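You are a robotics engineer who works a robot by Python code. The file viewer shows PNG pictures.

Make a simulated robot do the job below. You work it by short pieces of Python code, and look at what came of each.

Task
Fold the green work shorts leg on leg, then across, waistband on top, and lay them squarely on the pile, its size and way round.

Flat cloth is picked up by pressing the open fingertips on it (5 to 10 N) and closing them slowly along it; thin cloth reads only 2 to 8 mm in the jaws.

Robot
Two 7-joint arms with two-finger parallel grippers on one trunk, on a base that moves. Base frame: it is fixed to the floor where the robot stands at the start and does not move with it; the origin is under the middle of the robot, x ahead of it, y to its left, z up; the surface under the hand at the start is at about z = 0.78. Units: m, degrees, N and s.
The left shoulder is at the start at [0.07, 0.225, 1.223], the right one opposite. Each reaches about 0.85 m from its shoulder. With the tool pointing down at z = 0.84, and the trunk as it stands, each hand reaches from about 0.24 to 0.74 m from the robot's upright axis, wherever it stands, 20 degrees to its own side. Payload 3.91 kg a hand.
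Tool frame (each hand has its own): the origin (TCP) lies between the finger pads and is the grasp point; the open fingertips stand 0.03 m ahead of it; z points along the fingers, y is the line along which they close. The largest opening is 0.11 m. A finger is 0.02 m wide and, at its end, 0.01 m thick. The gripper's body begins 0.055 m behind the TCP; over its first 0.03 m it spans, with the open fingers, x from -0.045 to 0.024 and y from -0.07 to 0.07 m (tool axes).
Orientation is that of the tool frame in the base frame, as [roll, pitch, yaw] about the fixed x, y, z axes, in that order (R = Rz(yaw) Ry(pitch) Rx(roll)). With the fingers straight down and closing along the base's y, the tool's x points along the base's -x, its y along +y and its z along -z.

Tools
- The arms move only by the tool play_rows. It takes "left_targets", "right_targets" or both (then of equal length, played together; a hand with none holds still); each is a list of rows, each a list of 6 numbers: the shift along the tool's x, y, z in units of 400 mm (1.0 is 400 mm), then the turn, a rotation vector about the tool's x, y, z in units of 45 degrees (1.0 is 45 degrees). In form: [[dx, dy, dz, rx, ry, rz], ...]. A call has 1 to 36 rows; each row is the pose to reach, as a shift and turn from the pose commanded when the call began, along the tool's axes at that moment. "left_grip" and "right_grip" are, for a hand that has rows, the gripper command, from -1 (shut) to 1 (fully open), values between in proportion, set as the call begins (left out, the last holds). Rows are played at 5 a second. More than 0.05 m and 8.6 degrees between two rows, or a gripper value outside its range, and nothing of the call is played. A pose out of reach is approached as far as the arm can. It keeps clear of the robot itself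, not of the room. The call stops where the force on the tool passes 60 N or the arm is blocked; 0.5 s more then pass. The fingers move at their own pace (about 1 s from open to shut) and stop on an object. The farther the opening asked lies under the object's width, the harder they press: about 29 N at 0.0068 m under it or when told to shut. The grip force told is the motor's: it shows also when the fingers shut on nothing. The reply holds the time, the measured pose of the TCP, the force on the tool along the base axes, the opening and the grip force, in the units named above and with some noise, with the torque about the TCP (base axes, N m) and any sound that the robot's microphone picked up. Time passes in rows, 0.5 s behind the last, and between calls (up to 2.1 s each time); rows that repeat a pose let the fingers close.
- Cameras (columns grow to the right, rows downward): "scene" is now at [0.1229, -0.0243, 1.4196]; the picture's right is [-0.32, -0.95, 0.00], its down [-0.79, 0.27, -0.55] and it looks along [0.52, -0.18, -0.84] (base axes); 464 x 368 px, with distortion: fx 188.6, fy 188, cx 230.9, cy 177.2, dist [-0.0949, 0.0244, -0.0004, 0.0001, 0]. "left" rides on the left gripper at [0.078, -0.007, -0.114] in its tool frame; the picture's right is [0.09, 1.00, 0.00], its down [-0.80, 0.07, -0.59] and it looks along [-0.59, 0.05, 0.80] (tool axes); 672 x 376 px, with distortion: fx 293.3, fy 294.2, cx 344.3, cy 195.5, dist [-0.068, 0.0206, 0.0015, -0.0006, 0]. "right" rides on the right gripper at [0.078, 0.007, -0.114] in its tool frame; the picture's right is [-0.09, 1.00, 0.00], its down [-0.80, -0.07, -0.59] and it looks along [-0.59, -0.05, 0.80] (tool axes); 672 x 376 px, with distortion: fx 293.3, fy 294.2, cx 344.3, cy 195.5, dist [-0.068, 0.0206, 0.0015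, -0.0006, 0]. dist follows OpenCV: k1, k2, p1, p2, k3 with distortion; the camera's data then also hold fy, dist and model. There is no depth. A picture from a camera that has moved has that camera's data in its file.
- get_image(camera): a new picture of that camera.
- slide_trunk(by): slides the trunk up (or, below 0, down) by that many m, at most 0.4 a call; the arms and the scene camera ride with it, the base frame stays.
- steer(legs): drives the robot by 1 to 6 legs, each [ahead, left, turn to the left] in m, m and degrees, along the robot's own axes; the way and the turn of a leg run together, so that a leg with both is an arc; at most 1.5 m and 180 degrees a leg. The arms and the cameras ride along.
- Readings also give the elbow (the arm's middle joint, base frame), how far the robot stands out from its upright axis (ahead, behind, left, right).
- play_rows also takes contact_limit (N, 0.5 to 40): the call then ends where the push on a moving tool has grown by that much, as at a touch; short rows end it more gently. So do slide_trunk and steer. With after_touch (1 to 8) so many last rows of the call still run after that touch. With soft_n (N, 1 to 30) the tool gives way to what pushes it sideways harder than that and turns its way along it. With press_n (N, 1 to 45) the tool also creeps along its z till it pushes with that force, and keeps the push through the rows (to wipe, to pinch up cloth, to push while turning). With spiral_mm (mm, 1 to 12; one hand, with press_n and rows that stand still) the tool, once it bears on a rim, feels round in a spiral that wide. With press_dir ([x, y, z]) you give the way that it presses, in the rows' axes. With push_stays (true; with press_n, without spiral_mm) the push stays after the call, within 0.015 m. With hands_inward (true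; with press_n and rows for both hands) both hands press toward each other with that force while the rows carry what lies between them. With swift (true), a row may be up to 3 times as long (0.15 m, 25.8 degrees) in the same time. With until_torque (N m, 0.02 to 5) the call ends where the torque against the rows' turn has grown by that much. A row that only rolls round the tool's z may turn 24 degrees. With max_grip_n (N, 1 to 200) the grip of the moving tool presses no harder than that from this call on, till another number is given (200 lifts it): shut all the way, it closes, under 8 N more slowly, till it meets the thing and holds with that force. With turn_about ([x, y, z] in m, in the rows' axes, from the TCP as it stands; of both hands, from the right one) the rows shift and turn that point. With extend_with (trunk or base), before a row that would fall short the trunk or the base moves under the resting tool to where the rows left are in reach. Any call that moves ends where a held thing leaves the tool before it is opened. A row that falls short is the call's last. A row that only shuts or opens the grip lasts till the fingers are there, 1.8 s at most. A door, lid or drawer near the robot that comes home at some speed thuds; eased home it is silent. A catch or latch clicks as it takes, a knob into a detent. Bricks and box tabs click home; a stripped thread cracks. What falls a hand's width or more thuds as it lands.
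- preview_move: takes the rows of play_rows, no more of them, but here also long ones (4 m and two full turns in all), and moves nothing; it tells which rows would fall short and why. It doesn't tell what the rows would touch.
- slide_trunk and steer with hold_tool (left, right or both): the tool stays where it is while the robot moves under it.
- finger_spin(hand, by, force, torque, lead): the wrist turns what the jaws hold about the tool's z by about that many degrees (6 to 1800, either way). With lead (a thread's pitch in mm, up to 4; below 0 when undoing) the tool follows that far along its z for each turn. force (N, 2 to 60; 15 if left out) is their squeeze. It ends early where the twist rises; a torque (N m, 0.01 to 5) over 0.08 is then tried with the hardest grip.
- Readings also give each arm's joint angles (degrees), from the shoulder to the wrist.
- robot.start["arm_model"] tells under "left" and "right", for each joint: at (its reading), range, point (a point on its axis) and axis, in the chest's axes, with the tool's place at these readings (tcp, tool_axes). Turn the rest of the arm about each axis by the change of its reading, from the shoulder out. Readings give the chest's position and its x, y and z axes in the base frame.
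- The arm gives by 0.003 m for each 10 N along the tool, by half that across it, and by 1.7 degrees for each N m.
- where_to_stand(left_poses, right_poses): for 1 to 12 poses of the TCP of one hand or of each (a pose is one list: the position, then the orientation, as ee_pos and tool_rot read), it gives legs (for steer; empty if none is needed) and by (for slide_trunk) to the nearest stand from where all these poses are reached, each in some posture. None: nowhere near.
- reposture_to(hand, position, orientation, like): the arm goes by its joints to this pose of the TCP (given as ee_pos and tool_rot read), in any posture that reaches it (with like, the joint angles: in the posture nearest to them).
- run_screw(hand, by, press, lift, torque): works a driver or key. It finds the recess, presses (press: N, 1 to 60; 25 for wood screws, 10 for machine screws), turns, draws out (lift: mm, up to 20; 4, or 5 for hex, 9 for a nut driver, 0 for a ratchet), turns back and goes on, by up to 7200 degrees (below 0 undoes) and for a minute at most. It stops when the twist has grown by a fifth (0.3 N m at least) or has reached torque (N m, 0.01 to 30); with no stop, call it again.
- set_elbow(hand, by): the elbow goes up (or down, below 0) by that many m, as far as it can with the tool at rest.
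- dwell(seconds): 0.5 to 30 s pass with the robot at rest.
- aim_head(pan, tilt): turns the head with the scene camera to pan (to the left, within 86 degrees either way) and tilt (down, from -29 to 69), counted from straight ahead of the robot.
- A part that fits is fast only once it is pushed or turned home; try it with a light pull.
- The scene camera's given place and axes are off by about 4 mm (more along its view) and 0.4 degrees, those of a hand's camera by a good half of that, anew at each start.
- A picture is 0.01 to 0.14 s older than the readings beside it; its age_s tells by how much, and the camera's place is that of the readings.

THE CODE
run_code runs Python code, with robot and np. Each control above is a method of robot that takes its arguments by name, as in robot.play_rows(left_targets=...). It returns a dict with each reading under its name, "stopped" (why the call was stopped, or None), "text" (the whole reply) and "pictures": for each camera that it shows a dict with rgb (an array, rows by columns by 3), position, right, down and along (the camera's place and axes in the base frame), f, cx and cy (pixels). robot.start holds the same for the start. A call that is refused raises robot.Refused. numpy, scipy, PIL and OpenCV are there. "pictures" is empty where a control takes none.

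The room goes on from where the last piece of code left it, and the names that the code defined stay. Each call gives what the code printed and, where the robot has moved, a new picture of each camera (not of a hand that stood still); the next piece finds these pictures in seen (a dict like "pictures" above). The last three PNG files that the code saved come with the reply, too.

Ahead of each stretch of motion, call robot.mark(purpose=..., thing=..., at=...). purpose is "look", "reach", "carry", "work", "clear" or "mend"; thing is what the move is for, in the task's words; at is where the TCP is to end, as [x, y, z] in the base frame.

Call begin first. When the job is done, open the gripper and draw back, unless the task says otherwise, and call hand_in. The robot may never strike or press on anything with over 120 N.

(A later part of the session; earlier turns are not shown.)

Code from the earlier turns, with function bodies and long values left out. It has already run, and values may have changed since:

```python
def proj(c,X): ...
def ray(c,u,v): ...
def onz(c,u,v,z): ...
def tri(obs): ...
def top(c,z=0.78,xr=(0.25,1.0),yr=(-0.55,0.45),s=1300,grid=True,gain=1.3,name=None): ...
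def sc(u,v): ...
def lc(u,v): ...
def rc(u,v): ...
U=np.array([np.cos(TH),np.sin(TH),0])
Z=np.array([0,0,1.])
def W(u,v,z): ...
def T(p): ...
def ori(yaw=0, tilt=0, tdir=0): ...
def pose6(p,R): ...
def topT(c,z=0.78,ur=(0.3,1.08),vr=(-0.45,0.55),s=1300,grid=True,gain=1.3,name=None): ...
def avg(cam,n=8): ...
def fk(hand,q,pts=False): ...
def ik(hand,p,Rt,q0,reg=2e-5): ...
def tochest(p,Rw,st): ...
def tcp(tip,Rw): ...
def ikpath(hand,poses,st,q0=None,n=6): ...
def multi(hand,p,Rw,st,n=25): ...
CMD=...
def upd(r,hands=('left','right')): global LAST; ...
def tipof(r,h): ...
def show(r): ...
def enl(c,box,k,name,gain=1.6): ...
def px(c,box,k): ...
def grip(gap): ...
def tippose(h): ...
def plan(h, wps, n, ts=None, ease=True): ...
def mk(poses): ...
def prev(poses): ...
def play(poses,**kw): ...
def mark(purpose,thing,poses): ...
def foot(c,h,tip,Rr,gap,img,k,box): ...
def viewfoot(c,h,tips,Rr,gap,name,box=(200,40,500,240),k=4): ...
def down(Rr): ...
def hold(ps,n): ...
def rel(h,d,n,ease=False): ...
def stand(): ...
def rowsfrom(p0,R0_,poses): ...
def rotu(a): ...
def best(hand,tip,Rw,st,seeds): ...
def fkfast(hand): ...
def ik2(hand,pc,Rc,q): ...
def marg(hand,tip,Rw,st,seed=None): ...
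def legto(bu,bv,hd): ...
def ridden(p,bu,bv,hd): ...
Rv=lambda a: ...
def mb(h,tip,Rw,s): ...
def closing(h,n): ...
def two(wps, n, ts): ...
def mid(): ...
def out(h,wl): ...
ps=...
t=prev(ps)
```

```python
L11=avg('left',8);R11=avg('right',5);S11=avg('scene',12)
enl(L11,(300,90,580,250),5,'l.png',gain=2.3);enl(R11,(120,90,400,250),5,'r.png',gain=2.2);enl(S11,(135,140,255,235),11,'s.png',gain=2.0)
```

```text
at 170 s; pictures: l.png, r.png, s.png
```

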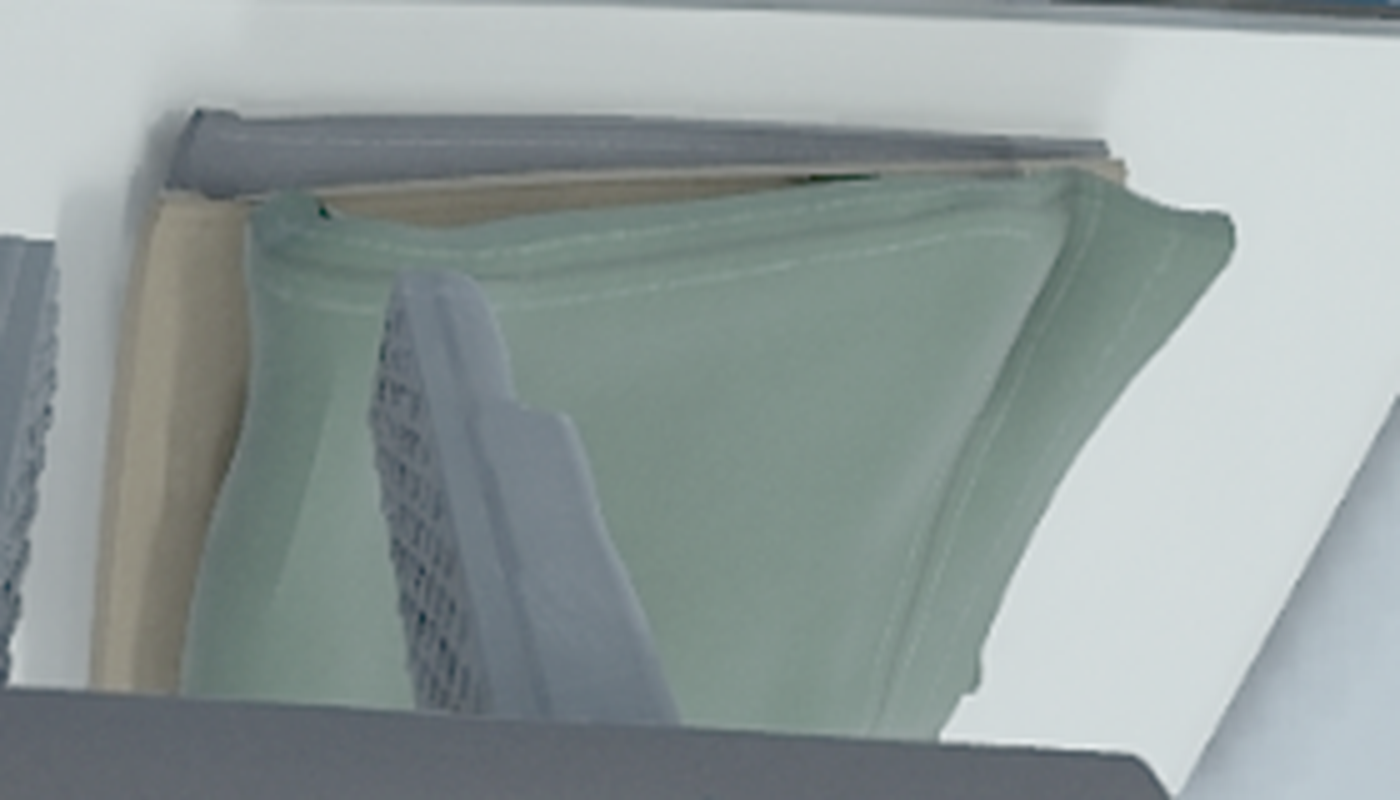

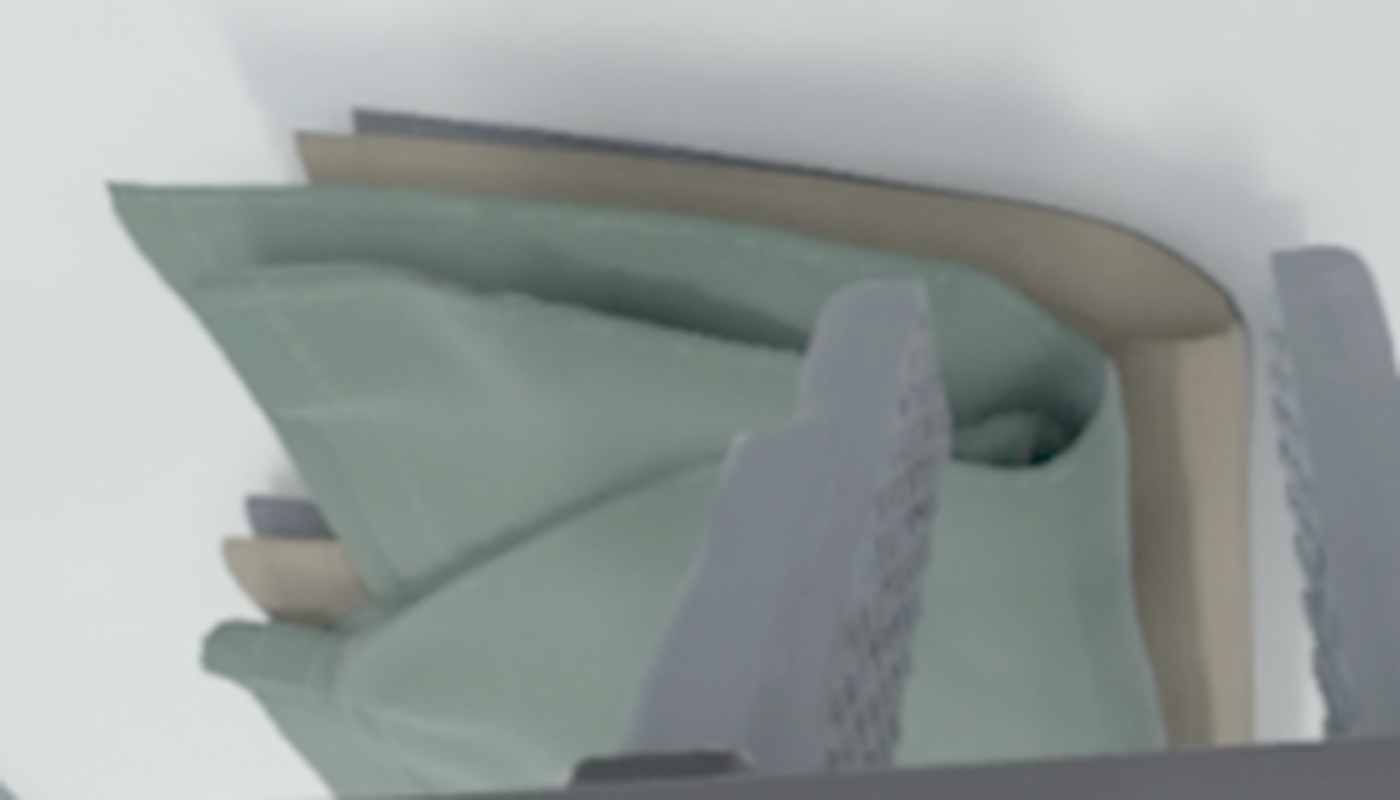

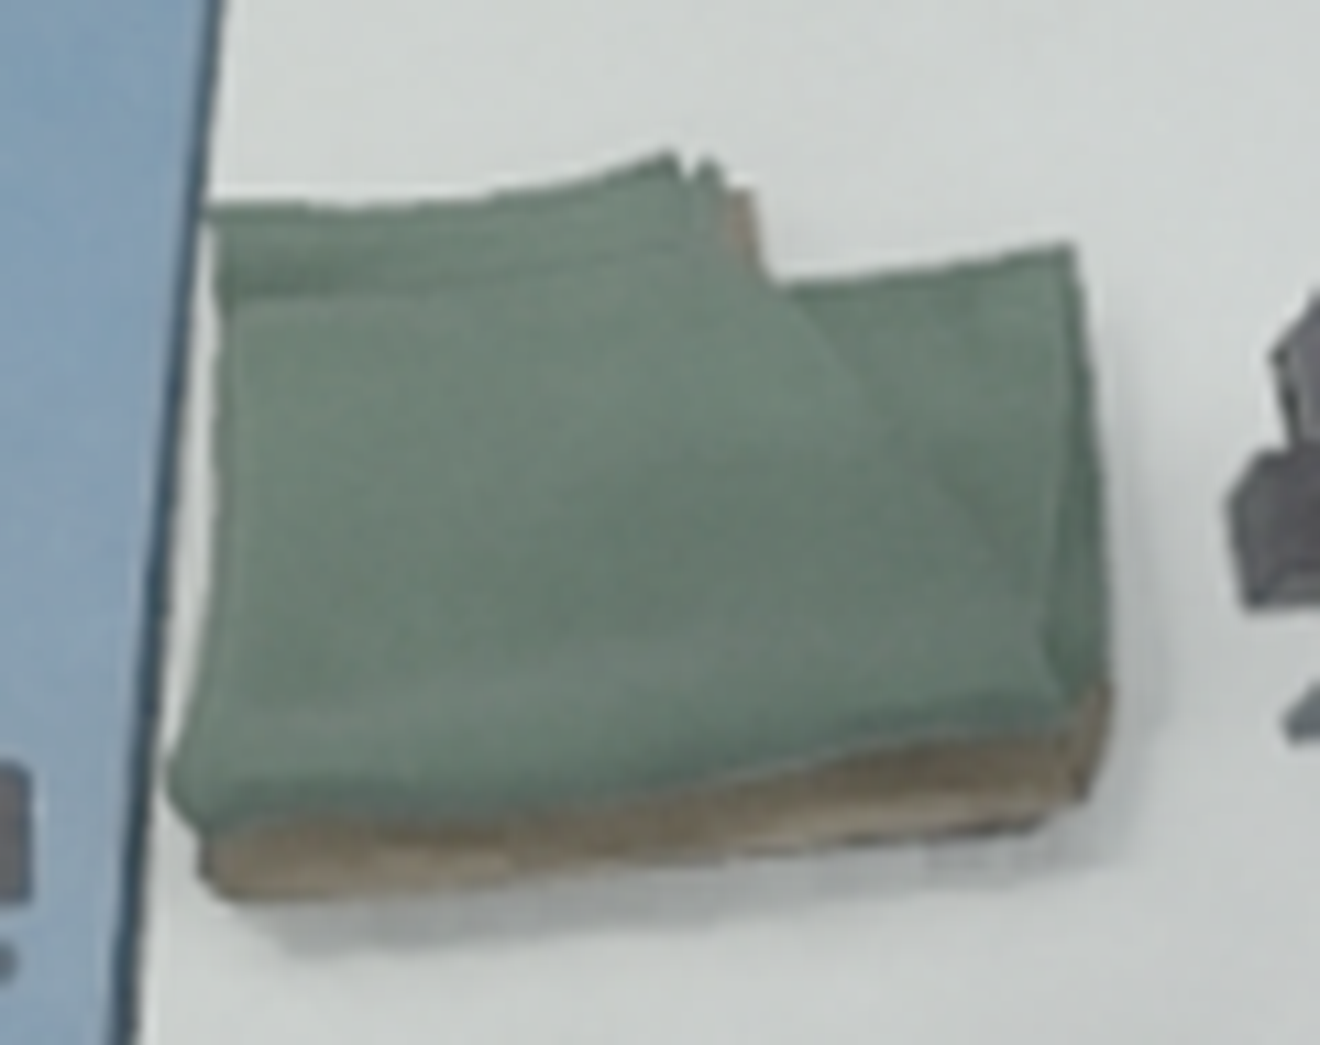

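```python
l11=px(L11,(300,90),5);r11=px(R11,(120,90),5);s11=px(S11,(135,140),11)
for nm,obs in dict(g_waistL=[l11(1232,235),s11(205,208)],g_waistR=[s11(672,152),l11(975,692)],g_waistR2=[s11(710,160),r11(208,645)],g_hem=[s11(1073,245),r11(108,185)],
   g_foldL=[l11(285,225),s11(172,785)],g_foldR=[r11(1105,385),s11(1065,705)],g_foldRtop=[r11(1020,465),s11(1043,650)],
   p_waistR=[s11(750,190),r11(226,542)],p_foldR=[r11(1240,322),s11(1085,795)],p_foldL=[l11(162,203),s11(203,878)]).items():
    X,e=tri(obs);print(nm,T(X).round(3),e)
for z in (0.82,0.83):
    print(z,'green fold L cam',[T(onz(*l11(a,b_),z))[:2].round(3) for a,b_ in[(246,260),(240,420),(183,680)]],'R cam',[T(onz(*r11(a,b_),z))[:2].round(3) for a,b_ in[(1122,420),(1135,600),(1165,740)]],
          'scene',[T(onz(*s11(a,b_),z))[:2].round(3) for a,b_ in[(300,815),(600,805),(950,735)]])
print('pile fold',[T(onz(*l11(a,b_),0.803))[:2].round(3) for a,b_ in[(150,230),(115,420),(90,680)]],[T(onz(*r11(a,b_),0.80))[:2].round(3) for a,b_ in[(1250,360),(1252,600),(1253,740)]])
```

```text
g_waistL [0.781 0.483 0.852] [array([ 4.4, -0.7]), array([0.7, 0.9])]
g_waistR [0.812 0.321 0.817] [array([0.3, 0.6]), array([2., 0.])]
g_waistR2 [0.802 0.307 0.828] [array([ 0.1, -0.4]), array([ 1.4, -0.2])]
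g_hem [0.751 0.177 0.817] [array([ 0.2, -0.8]), array([3.9, 0.2])]
g_foldL [0.559 0.485 0.841] [array([8.8, 1.4]), array([0.1, 2.3])]
g_foldR [0.559 0.211 0.824] [array([-1.3,  0.5]), array([0.1, 0.3])]
g_foldRtop [0.572 0.216 0.84 ] [array([-1.1,  0.4]), array([0.1, 0.3])]
p_waistR [0.806 0.294 0.804] [array([ 0.1, -0.4]), array([ 1.5, -0.1])]
p_foldR [0.536 0.209 0.807] [array([-0.3,  0.1]), array([0. , 0.1])]
p_foldL [0.54  0.482 0.82 ] [array([4.5, 0.9]), array([-0. ,  1.2])]
0.82 green fold L cam [array([0.553, 0.472]), array([0.555, 0.438]), array([0.549, 0.376])] R cam [array([0.557, 0.222]), array([0.559, 0.272]), array([0.555, 0.319])] scene [array([0.561, 0.453]), array([0.551, 0.359]), array([0.558, 0.248])]
0.83 green fold L cam [array([0.549, 0.476]), array([0.551, 0.444]), array([0.545, 0.384])] R cam [array([0.554, 0.213]), array([0.556, 0.26 ]), array([0.553, 0.306])] scene [array([0.557, 0.449]), array([0.547, 0.357]), array([0.553, 0.249])]
pile fold [array([0.54 , 0.472]), array([0.535, 0.431]), array([0.533, 0.365])] [array([0.536, 0.223]), array([0.537, 0.291]), array([0.538, 0.343])]
at 170 s; pictures: none, as the robot has not moved
```

```python
Rp=ori(270,4)
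ps=dict(left=plan('left',[(W(0.70,0.47,0.905),ori(270,10)),(W(0.765,0.464,0.858),Rp),(W(0.784,0.462,0.815),Rp)],14,ts=[0.52,0.8,1]))
t=prev(ps)
if 'short' not in t:
    mark('mend','flatten the waistband corner of the green work shorts',ps)
    r=play(ps,left_grip=grip(0.02))
    if r['left_force'][2]<4:
        ps=dict(left=hold(rel('left',-0.004*Z+0.002*U,1),6));r=play(ps,press_n=6)
    L12=avg('left',3);enl(L12,(170,20,520,250),3,'l.png',gain=2.2)
```

```text
left max step 0.031 1.9
every row is in reach
stopped: None t 174.6
left tipT [0.7869 0.4609 0.8188] rot [176.0, -0.3, 80.8] F [2.9, 0.3, 8.7] gap 0.0192 gf 0.0 q [86.8, -0.9, -120.7, 33.9, -65.3, 20.6, 31.6]
right tipT [0.5366 0.1433 0.8917] rot [-168.9, 8.4, -97.4] F [-0.6, 0.9, -0.5] gap 0.0356 gf 0.0 q [110.9, 59.8, -124.3, 139.9, -62.0, -15.7, 83.2]
base [0.1992, 0.2325, 0.7] chest [0.2036, 0.2303, 1.2227]
at 175 s; pictures: scene, left, l.png
```

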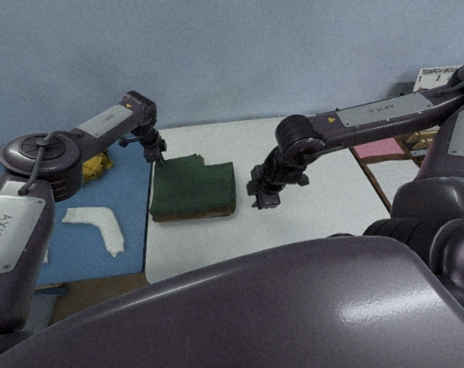

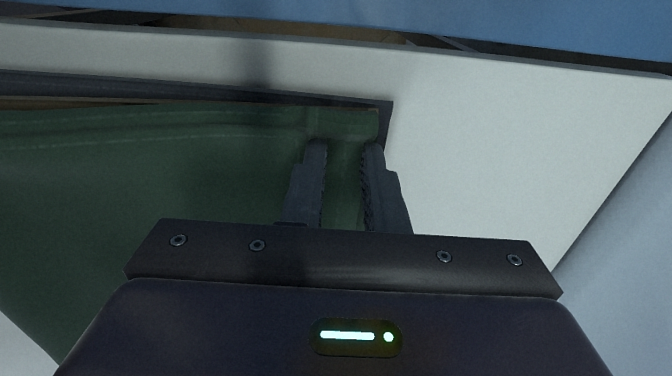

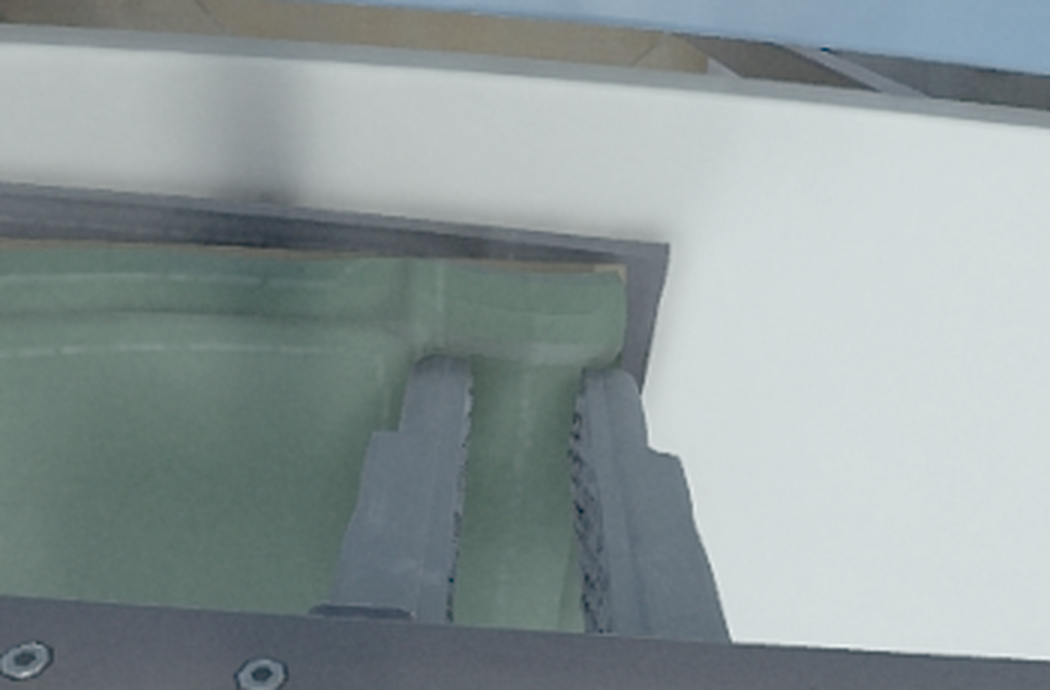

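```python
ps=dict(left=plan('left',[(W(0.782,0.462,0.86),ori(270,6)),(W(0.66,0.53,0.96),ori(270,10)),(W(0.57,0.56,0.98),ori(270,12))],13,ts=[0.25,0.72,1]),
        right=plan('right',[(W(0.56,0.06,0.93),ori(90,10))],13))
t=prev(ps)
if 'short' not in t:
    mark('clear','green work shorts on the pile',ps)
    r=play(ps,left_grip=1,right_grip=1)
    L12=avg('left',6);R12=avg('right',4);S12=avg('scene',12)
    enl(L12,(250,40,600,250),4,'l.png',gain=2.3);enl(S12,(135,140,255,235),10,'r.png',gain=2.0)
    topT(S12,z=0.822,ur=(0.45,0.92),vr=(0.08,0.58),s=2000,name='s.png',gain=1.9)
```

```text
left max step 0.044 0.8
right max step 0.009 0.8
every row is in reach
stopped: None t 177.7
left tipT [0.567  0.5607 0.9757] rot [167.9, 0.3, 81.4] F [-0.6, -1.0, 1.4] gap 0.1096 gf 0.1 q [118.7, 58.8, -114.8, 122.4, -74.7, 2.7, 52.9]
right tipT [0.5595 0.0612 0.9297] rot [-170.1, 0.0, -99.0] F [-0.4, 0.5, 0.2] gap 0.11 gf 0.1 q [118.9, 71.1, -121.7, 138.1, -77.7, -6.8, 74.4]
base [0.199, 0.2325, 0.7] chest [0.2025, 0.2317, 1.2225]
at 178 s; pictures: scene, right, left, l.png, r.png, s.png
```

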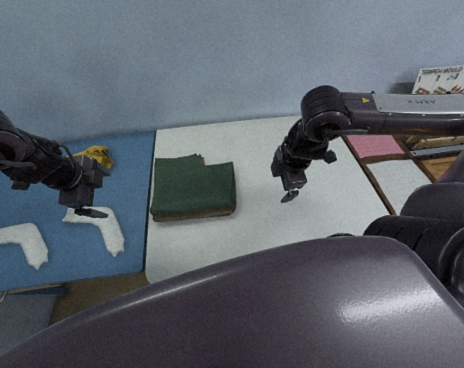

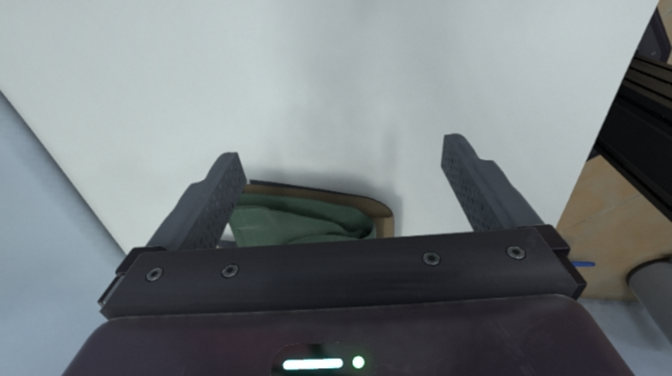

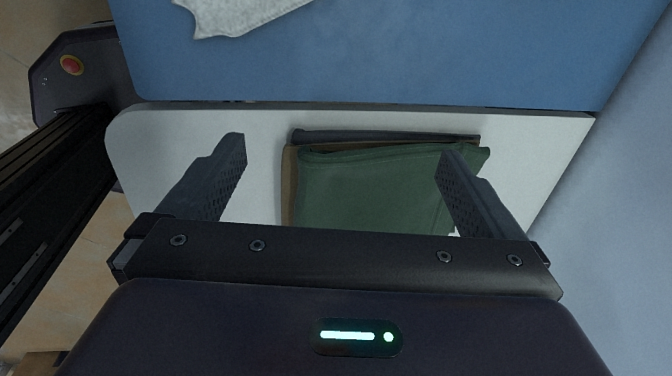

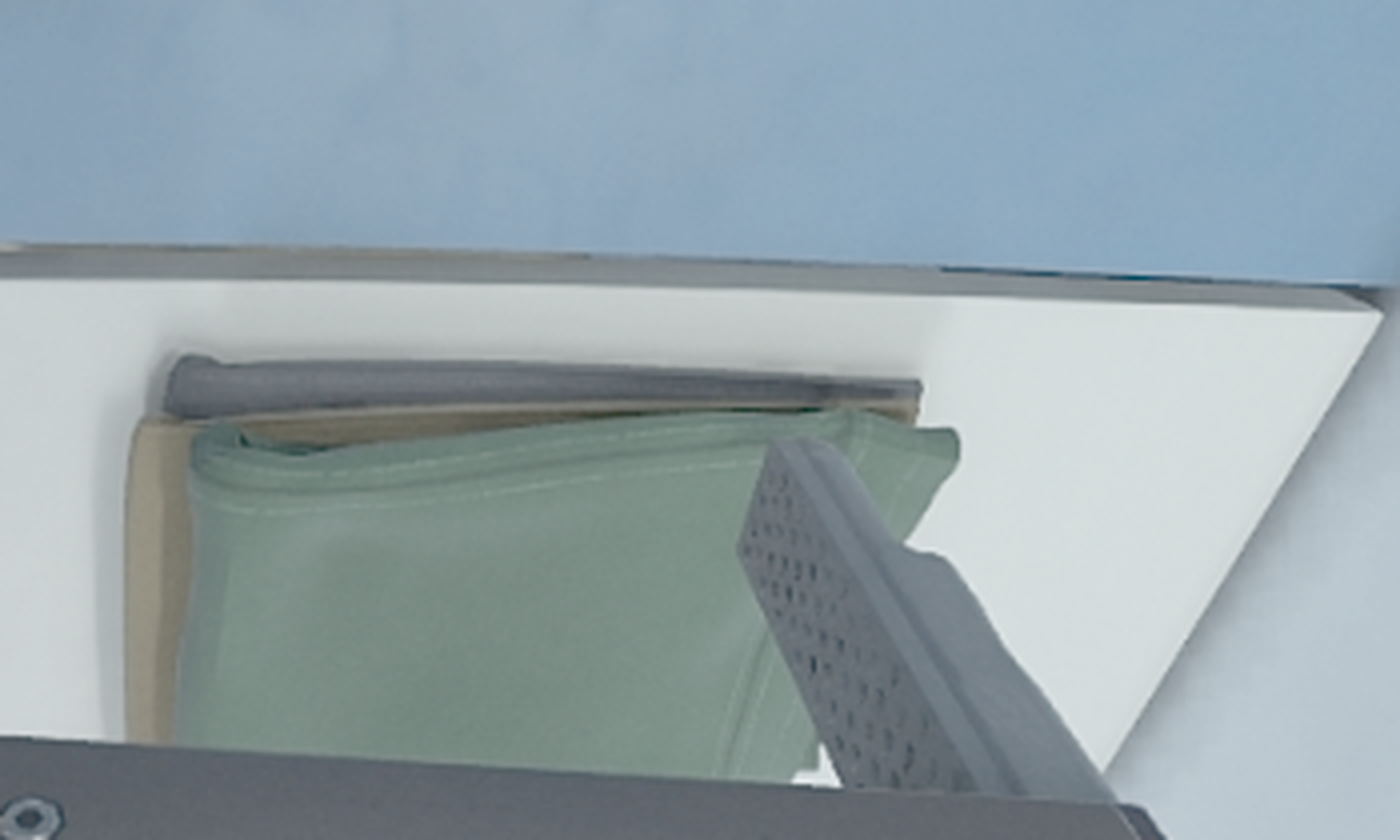

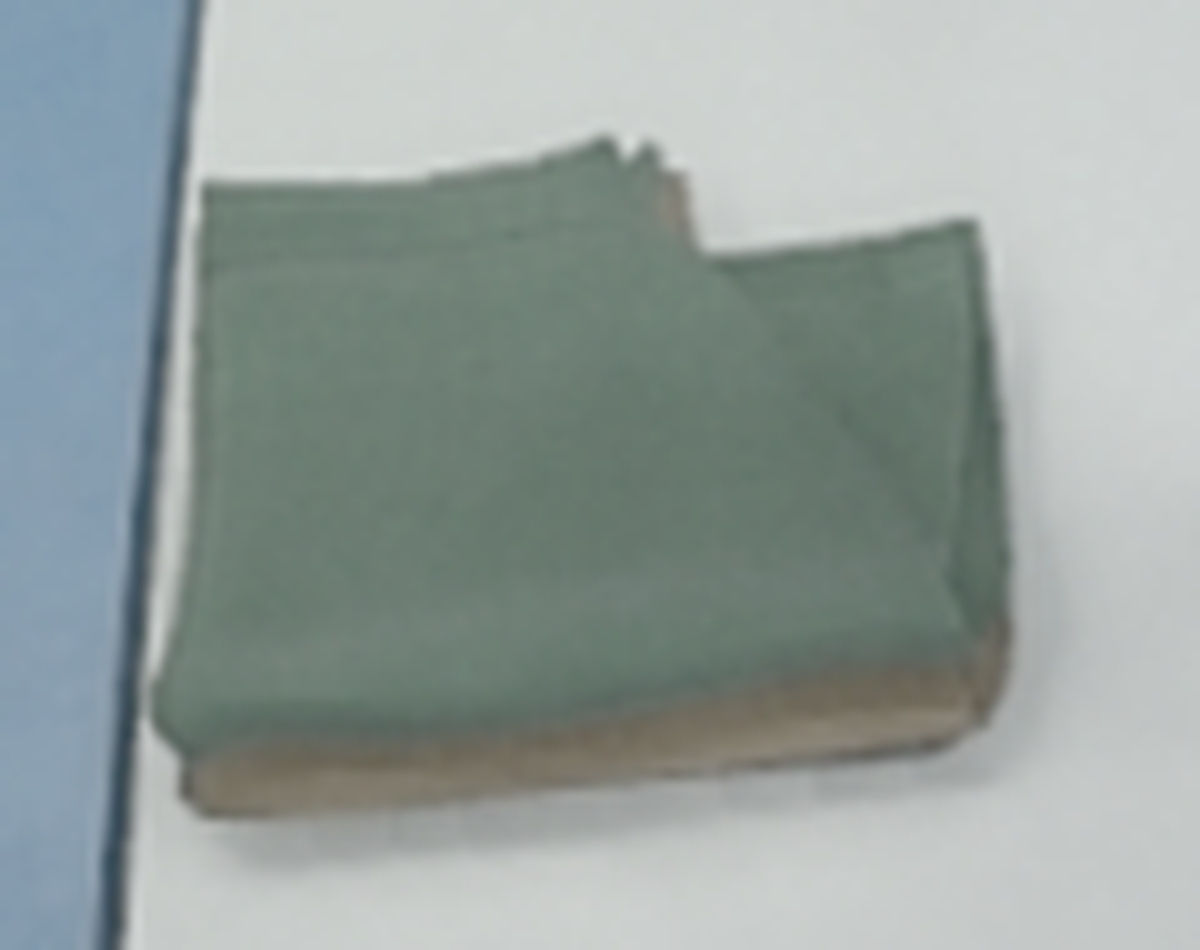

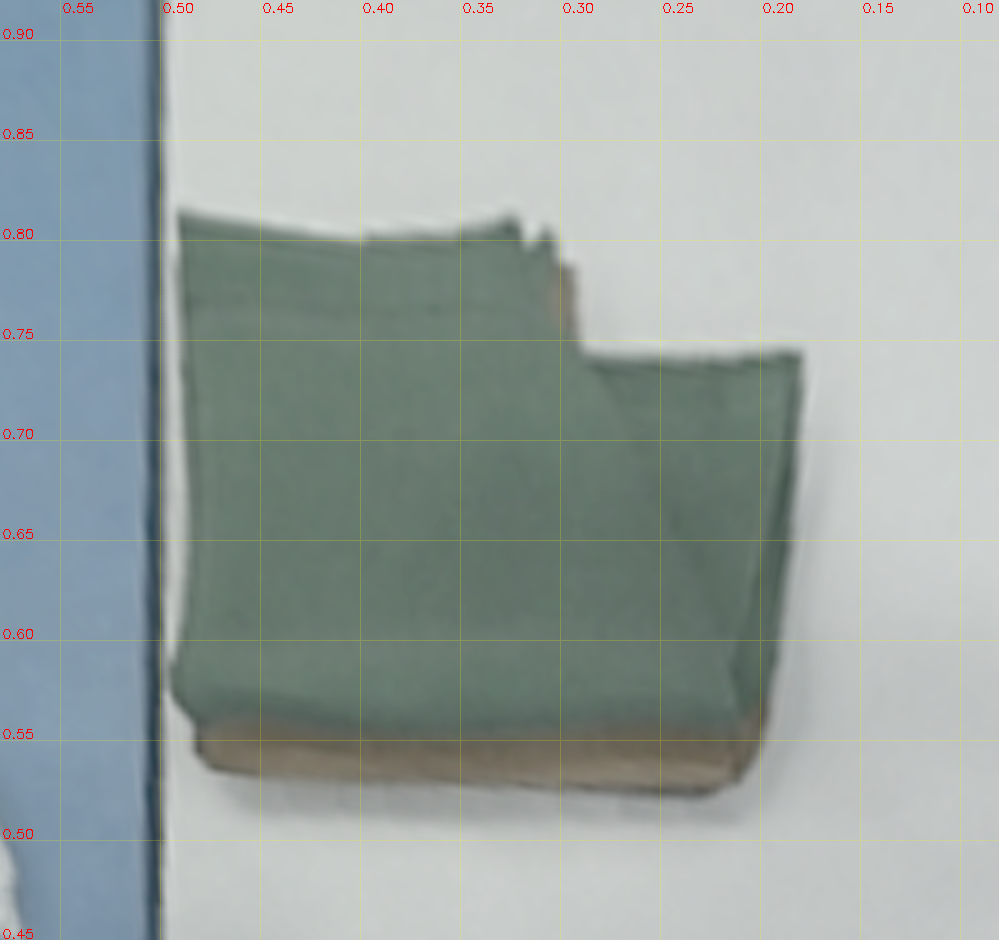

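Request:
hand_in()

```text
Handed in.
```

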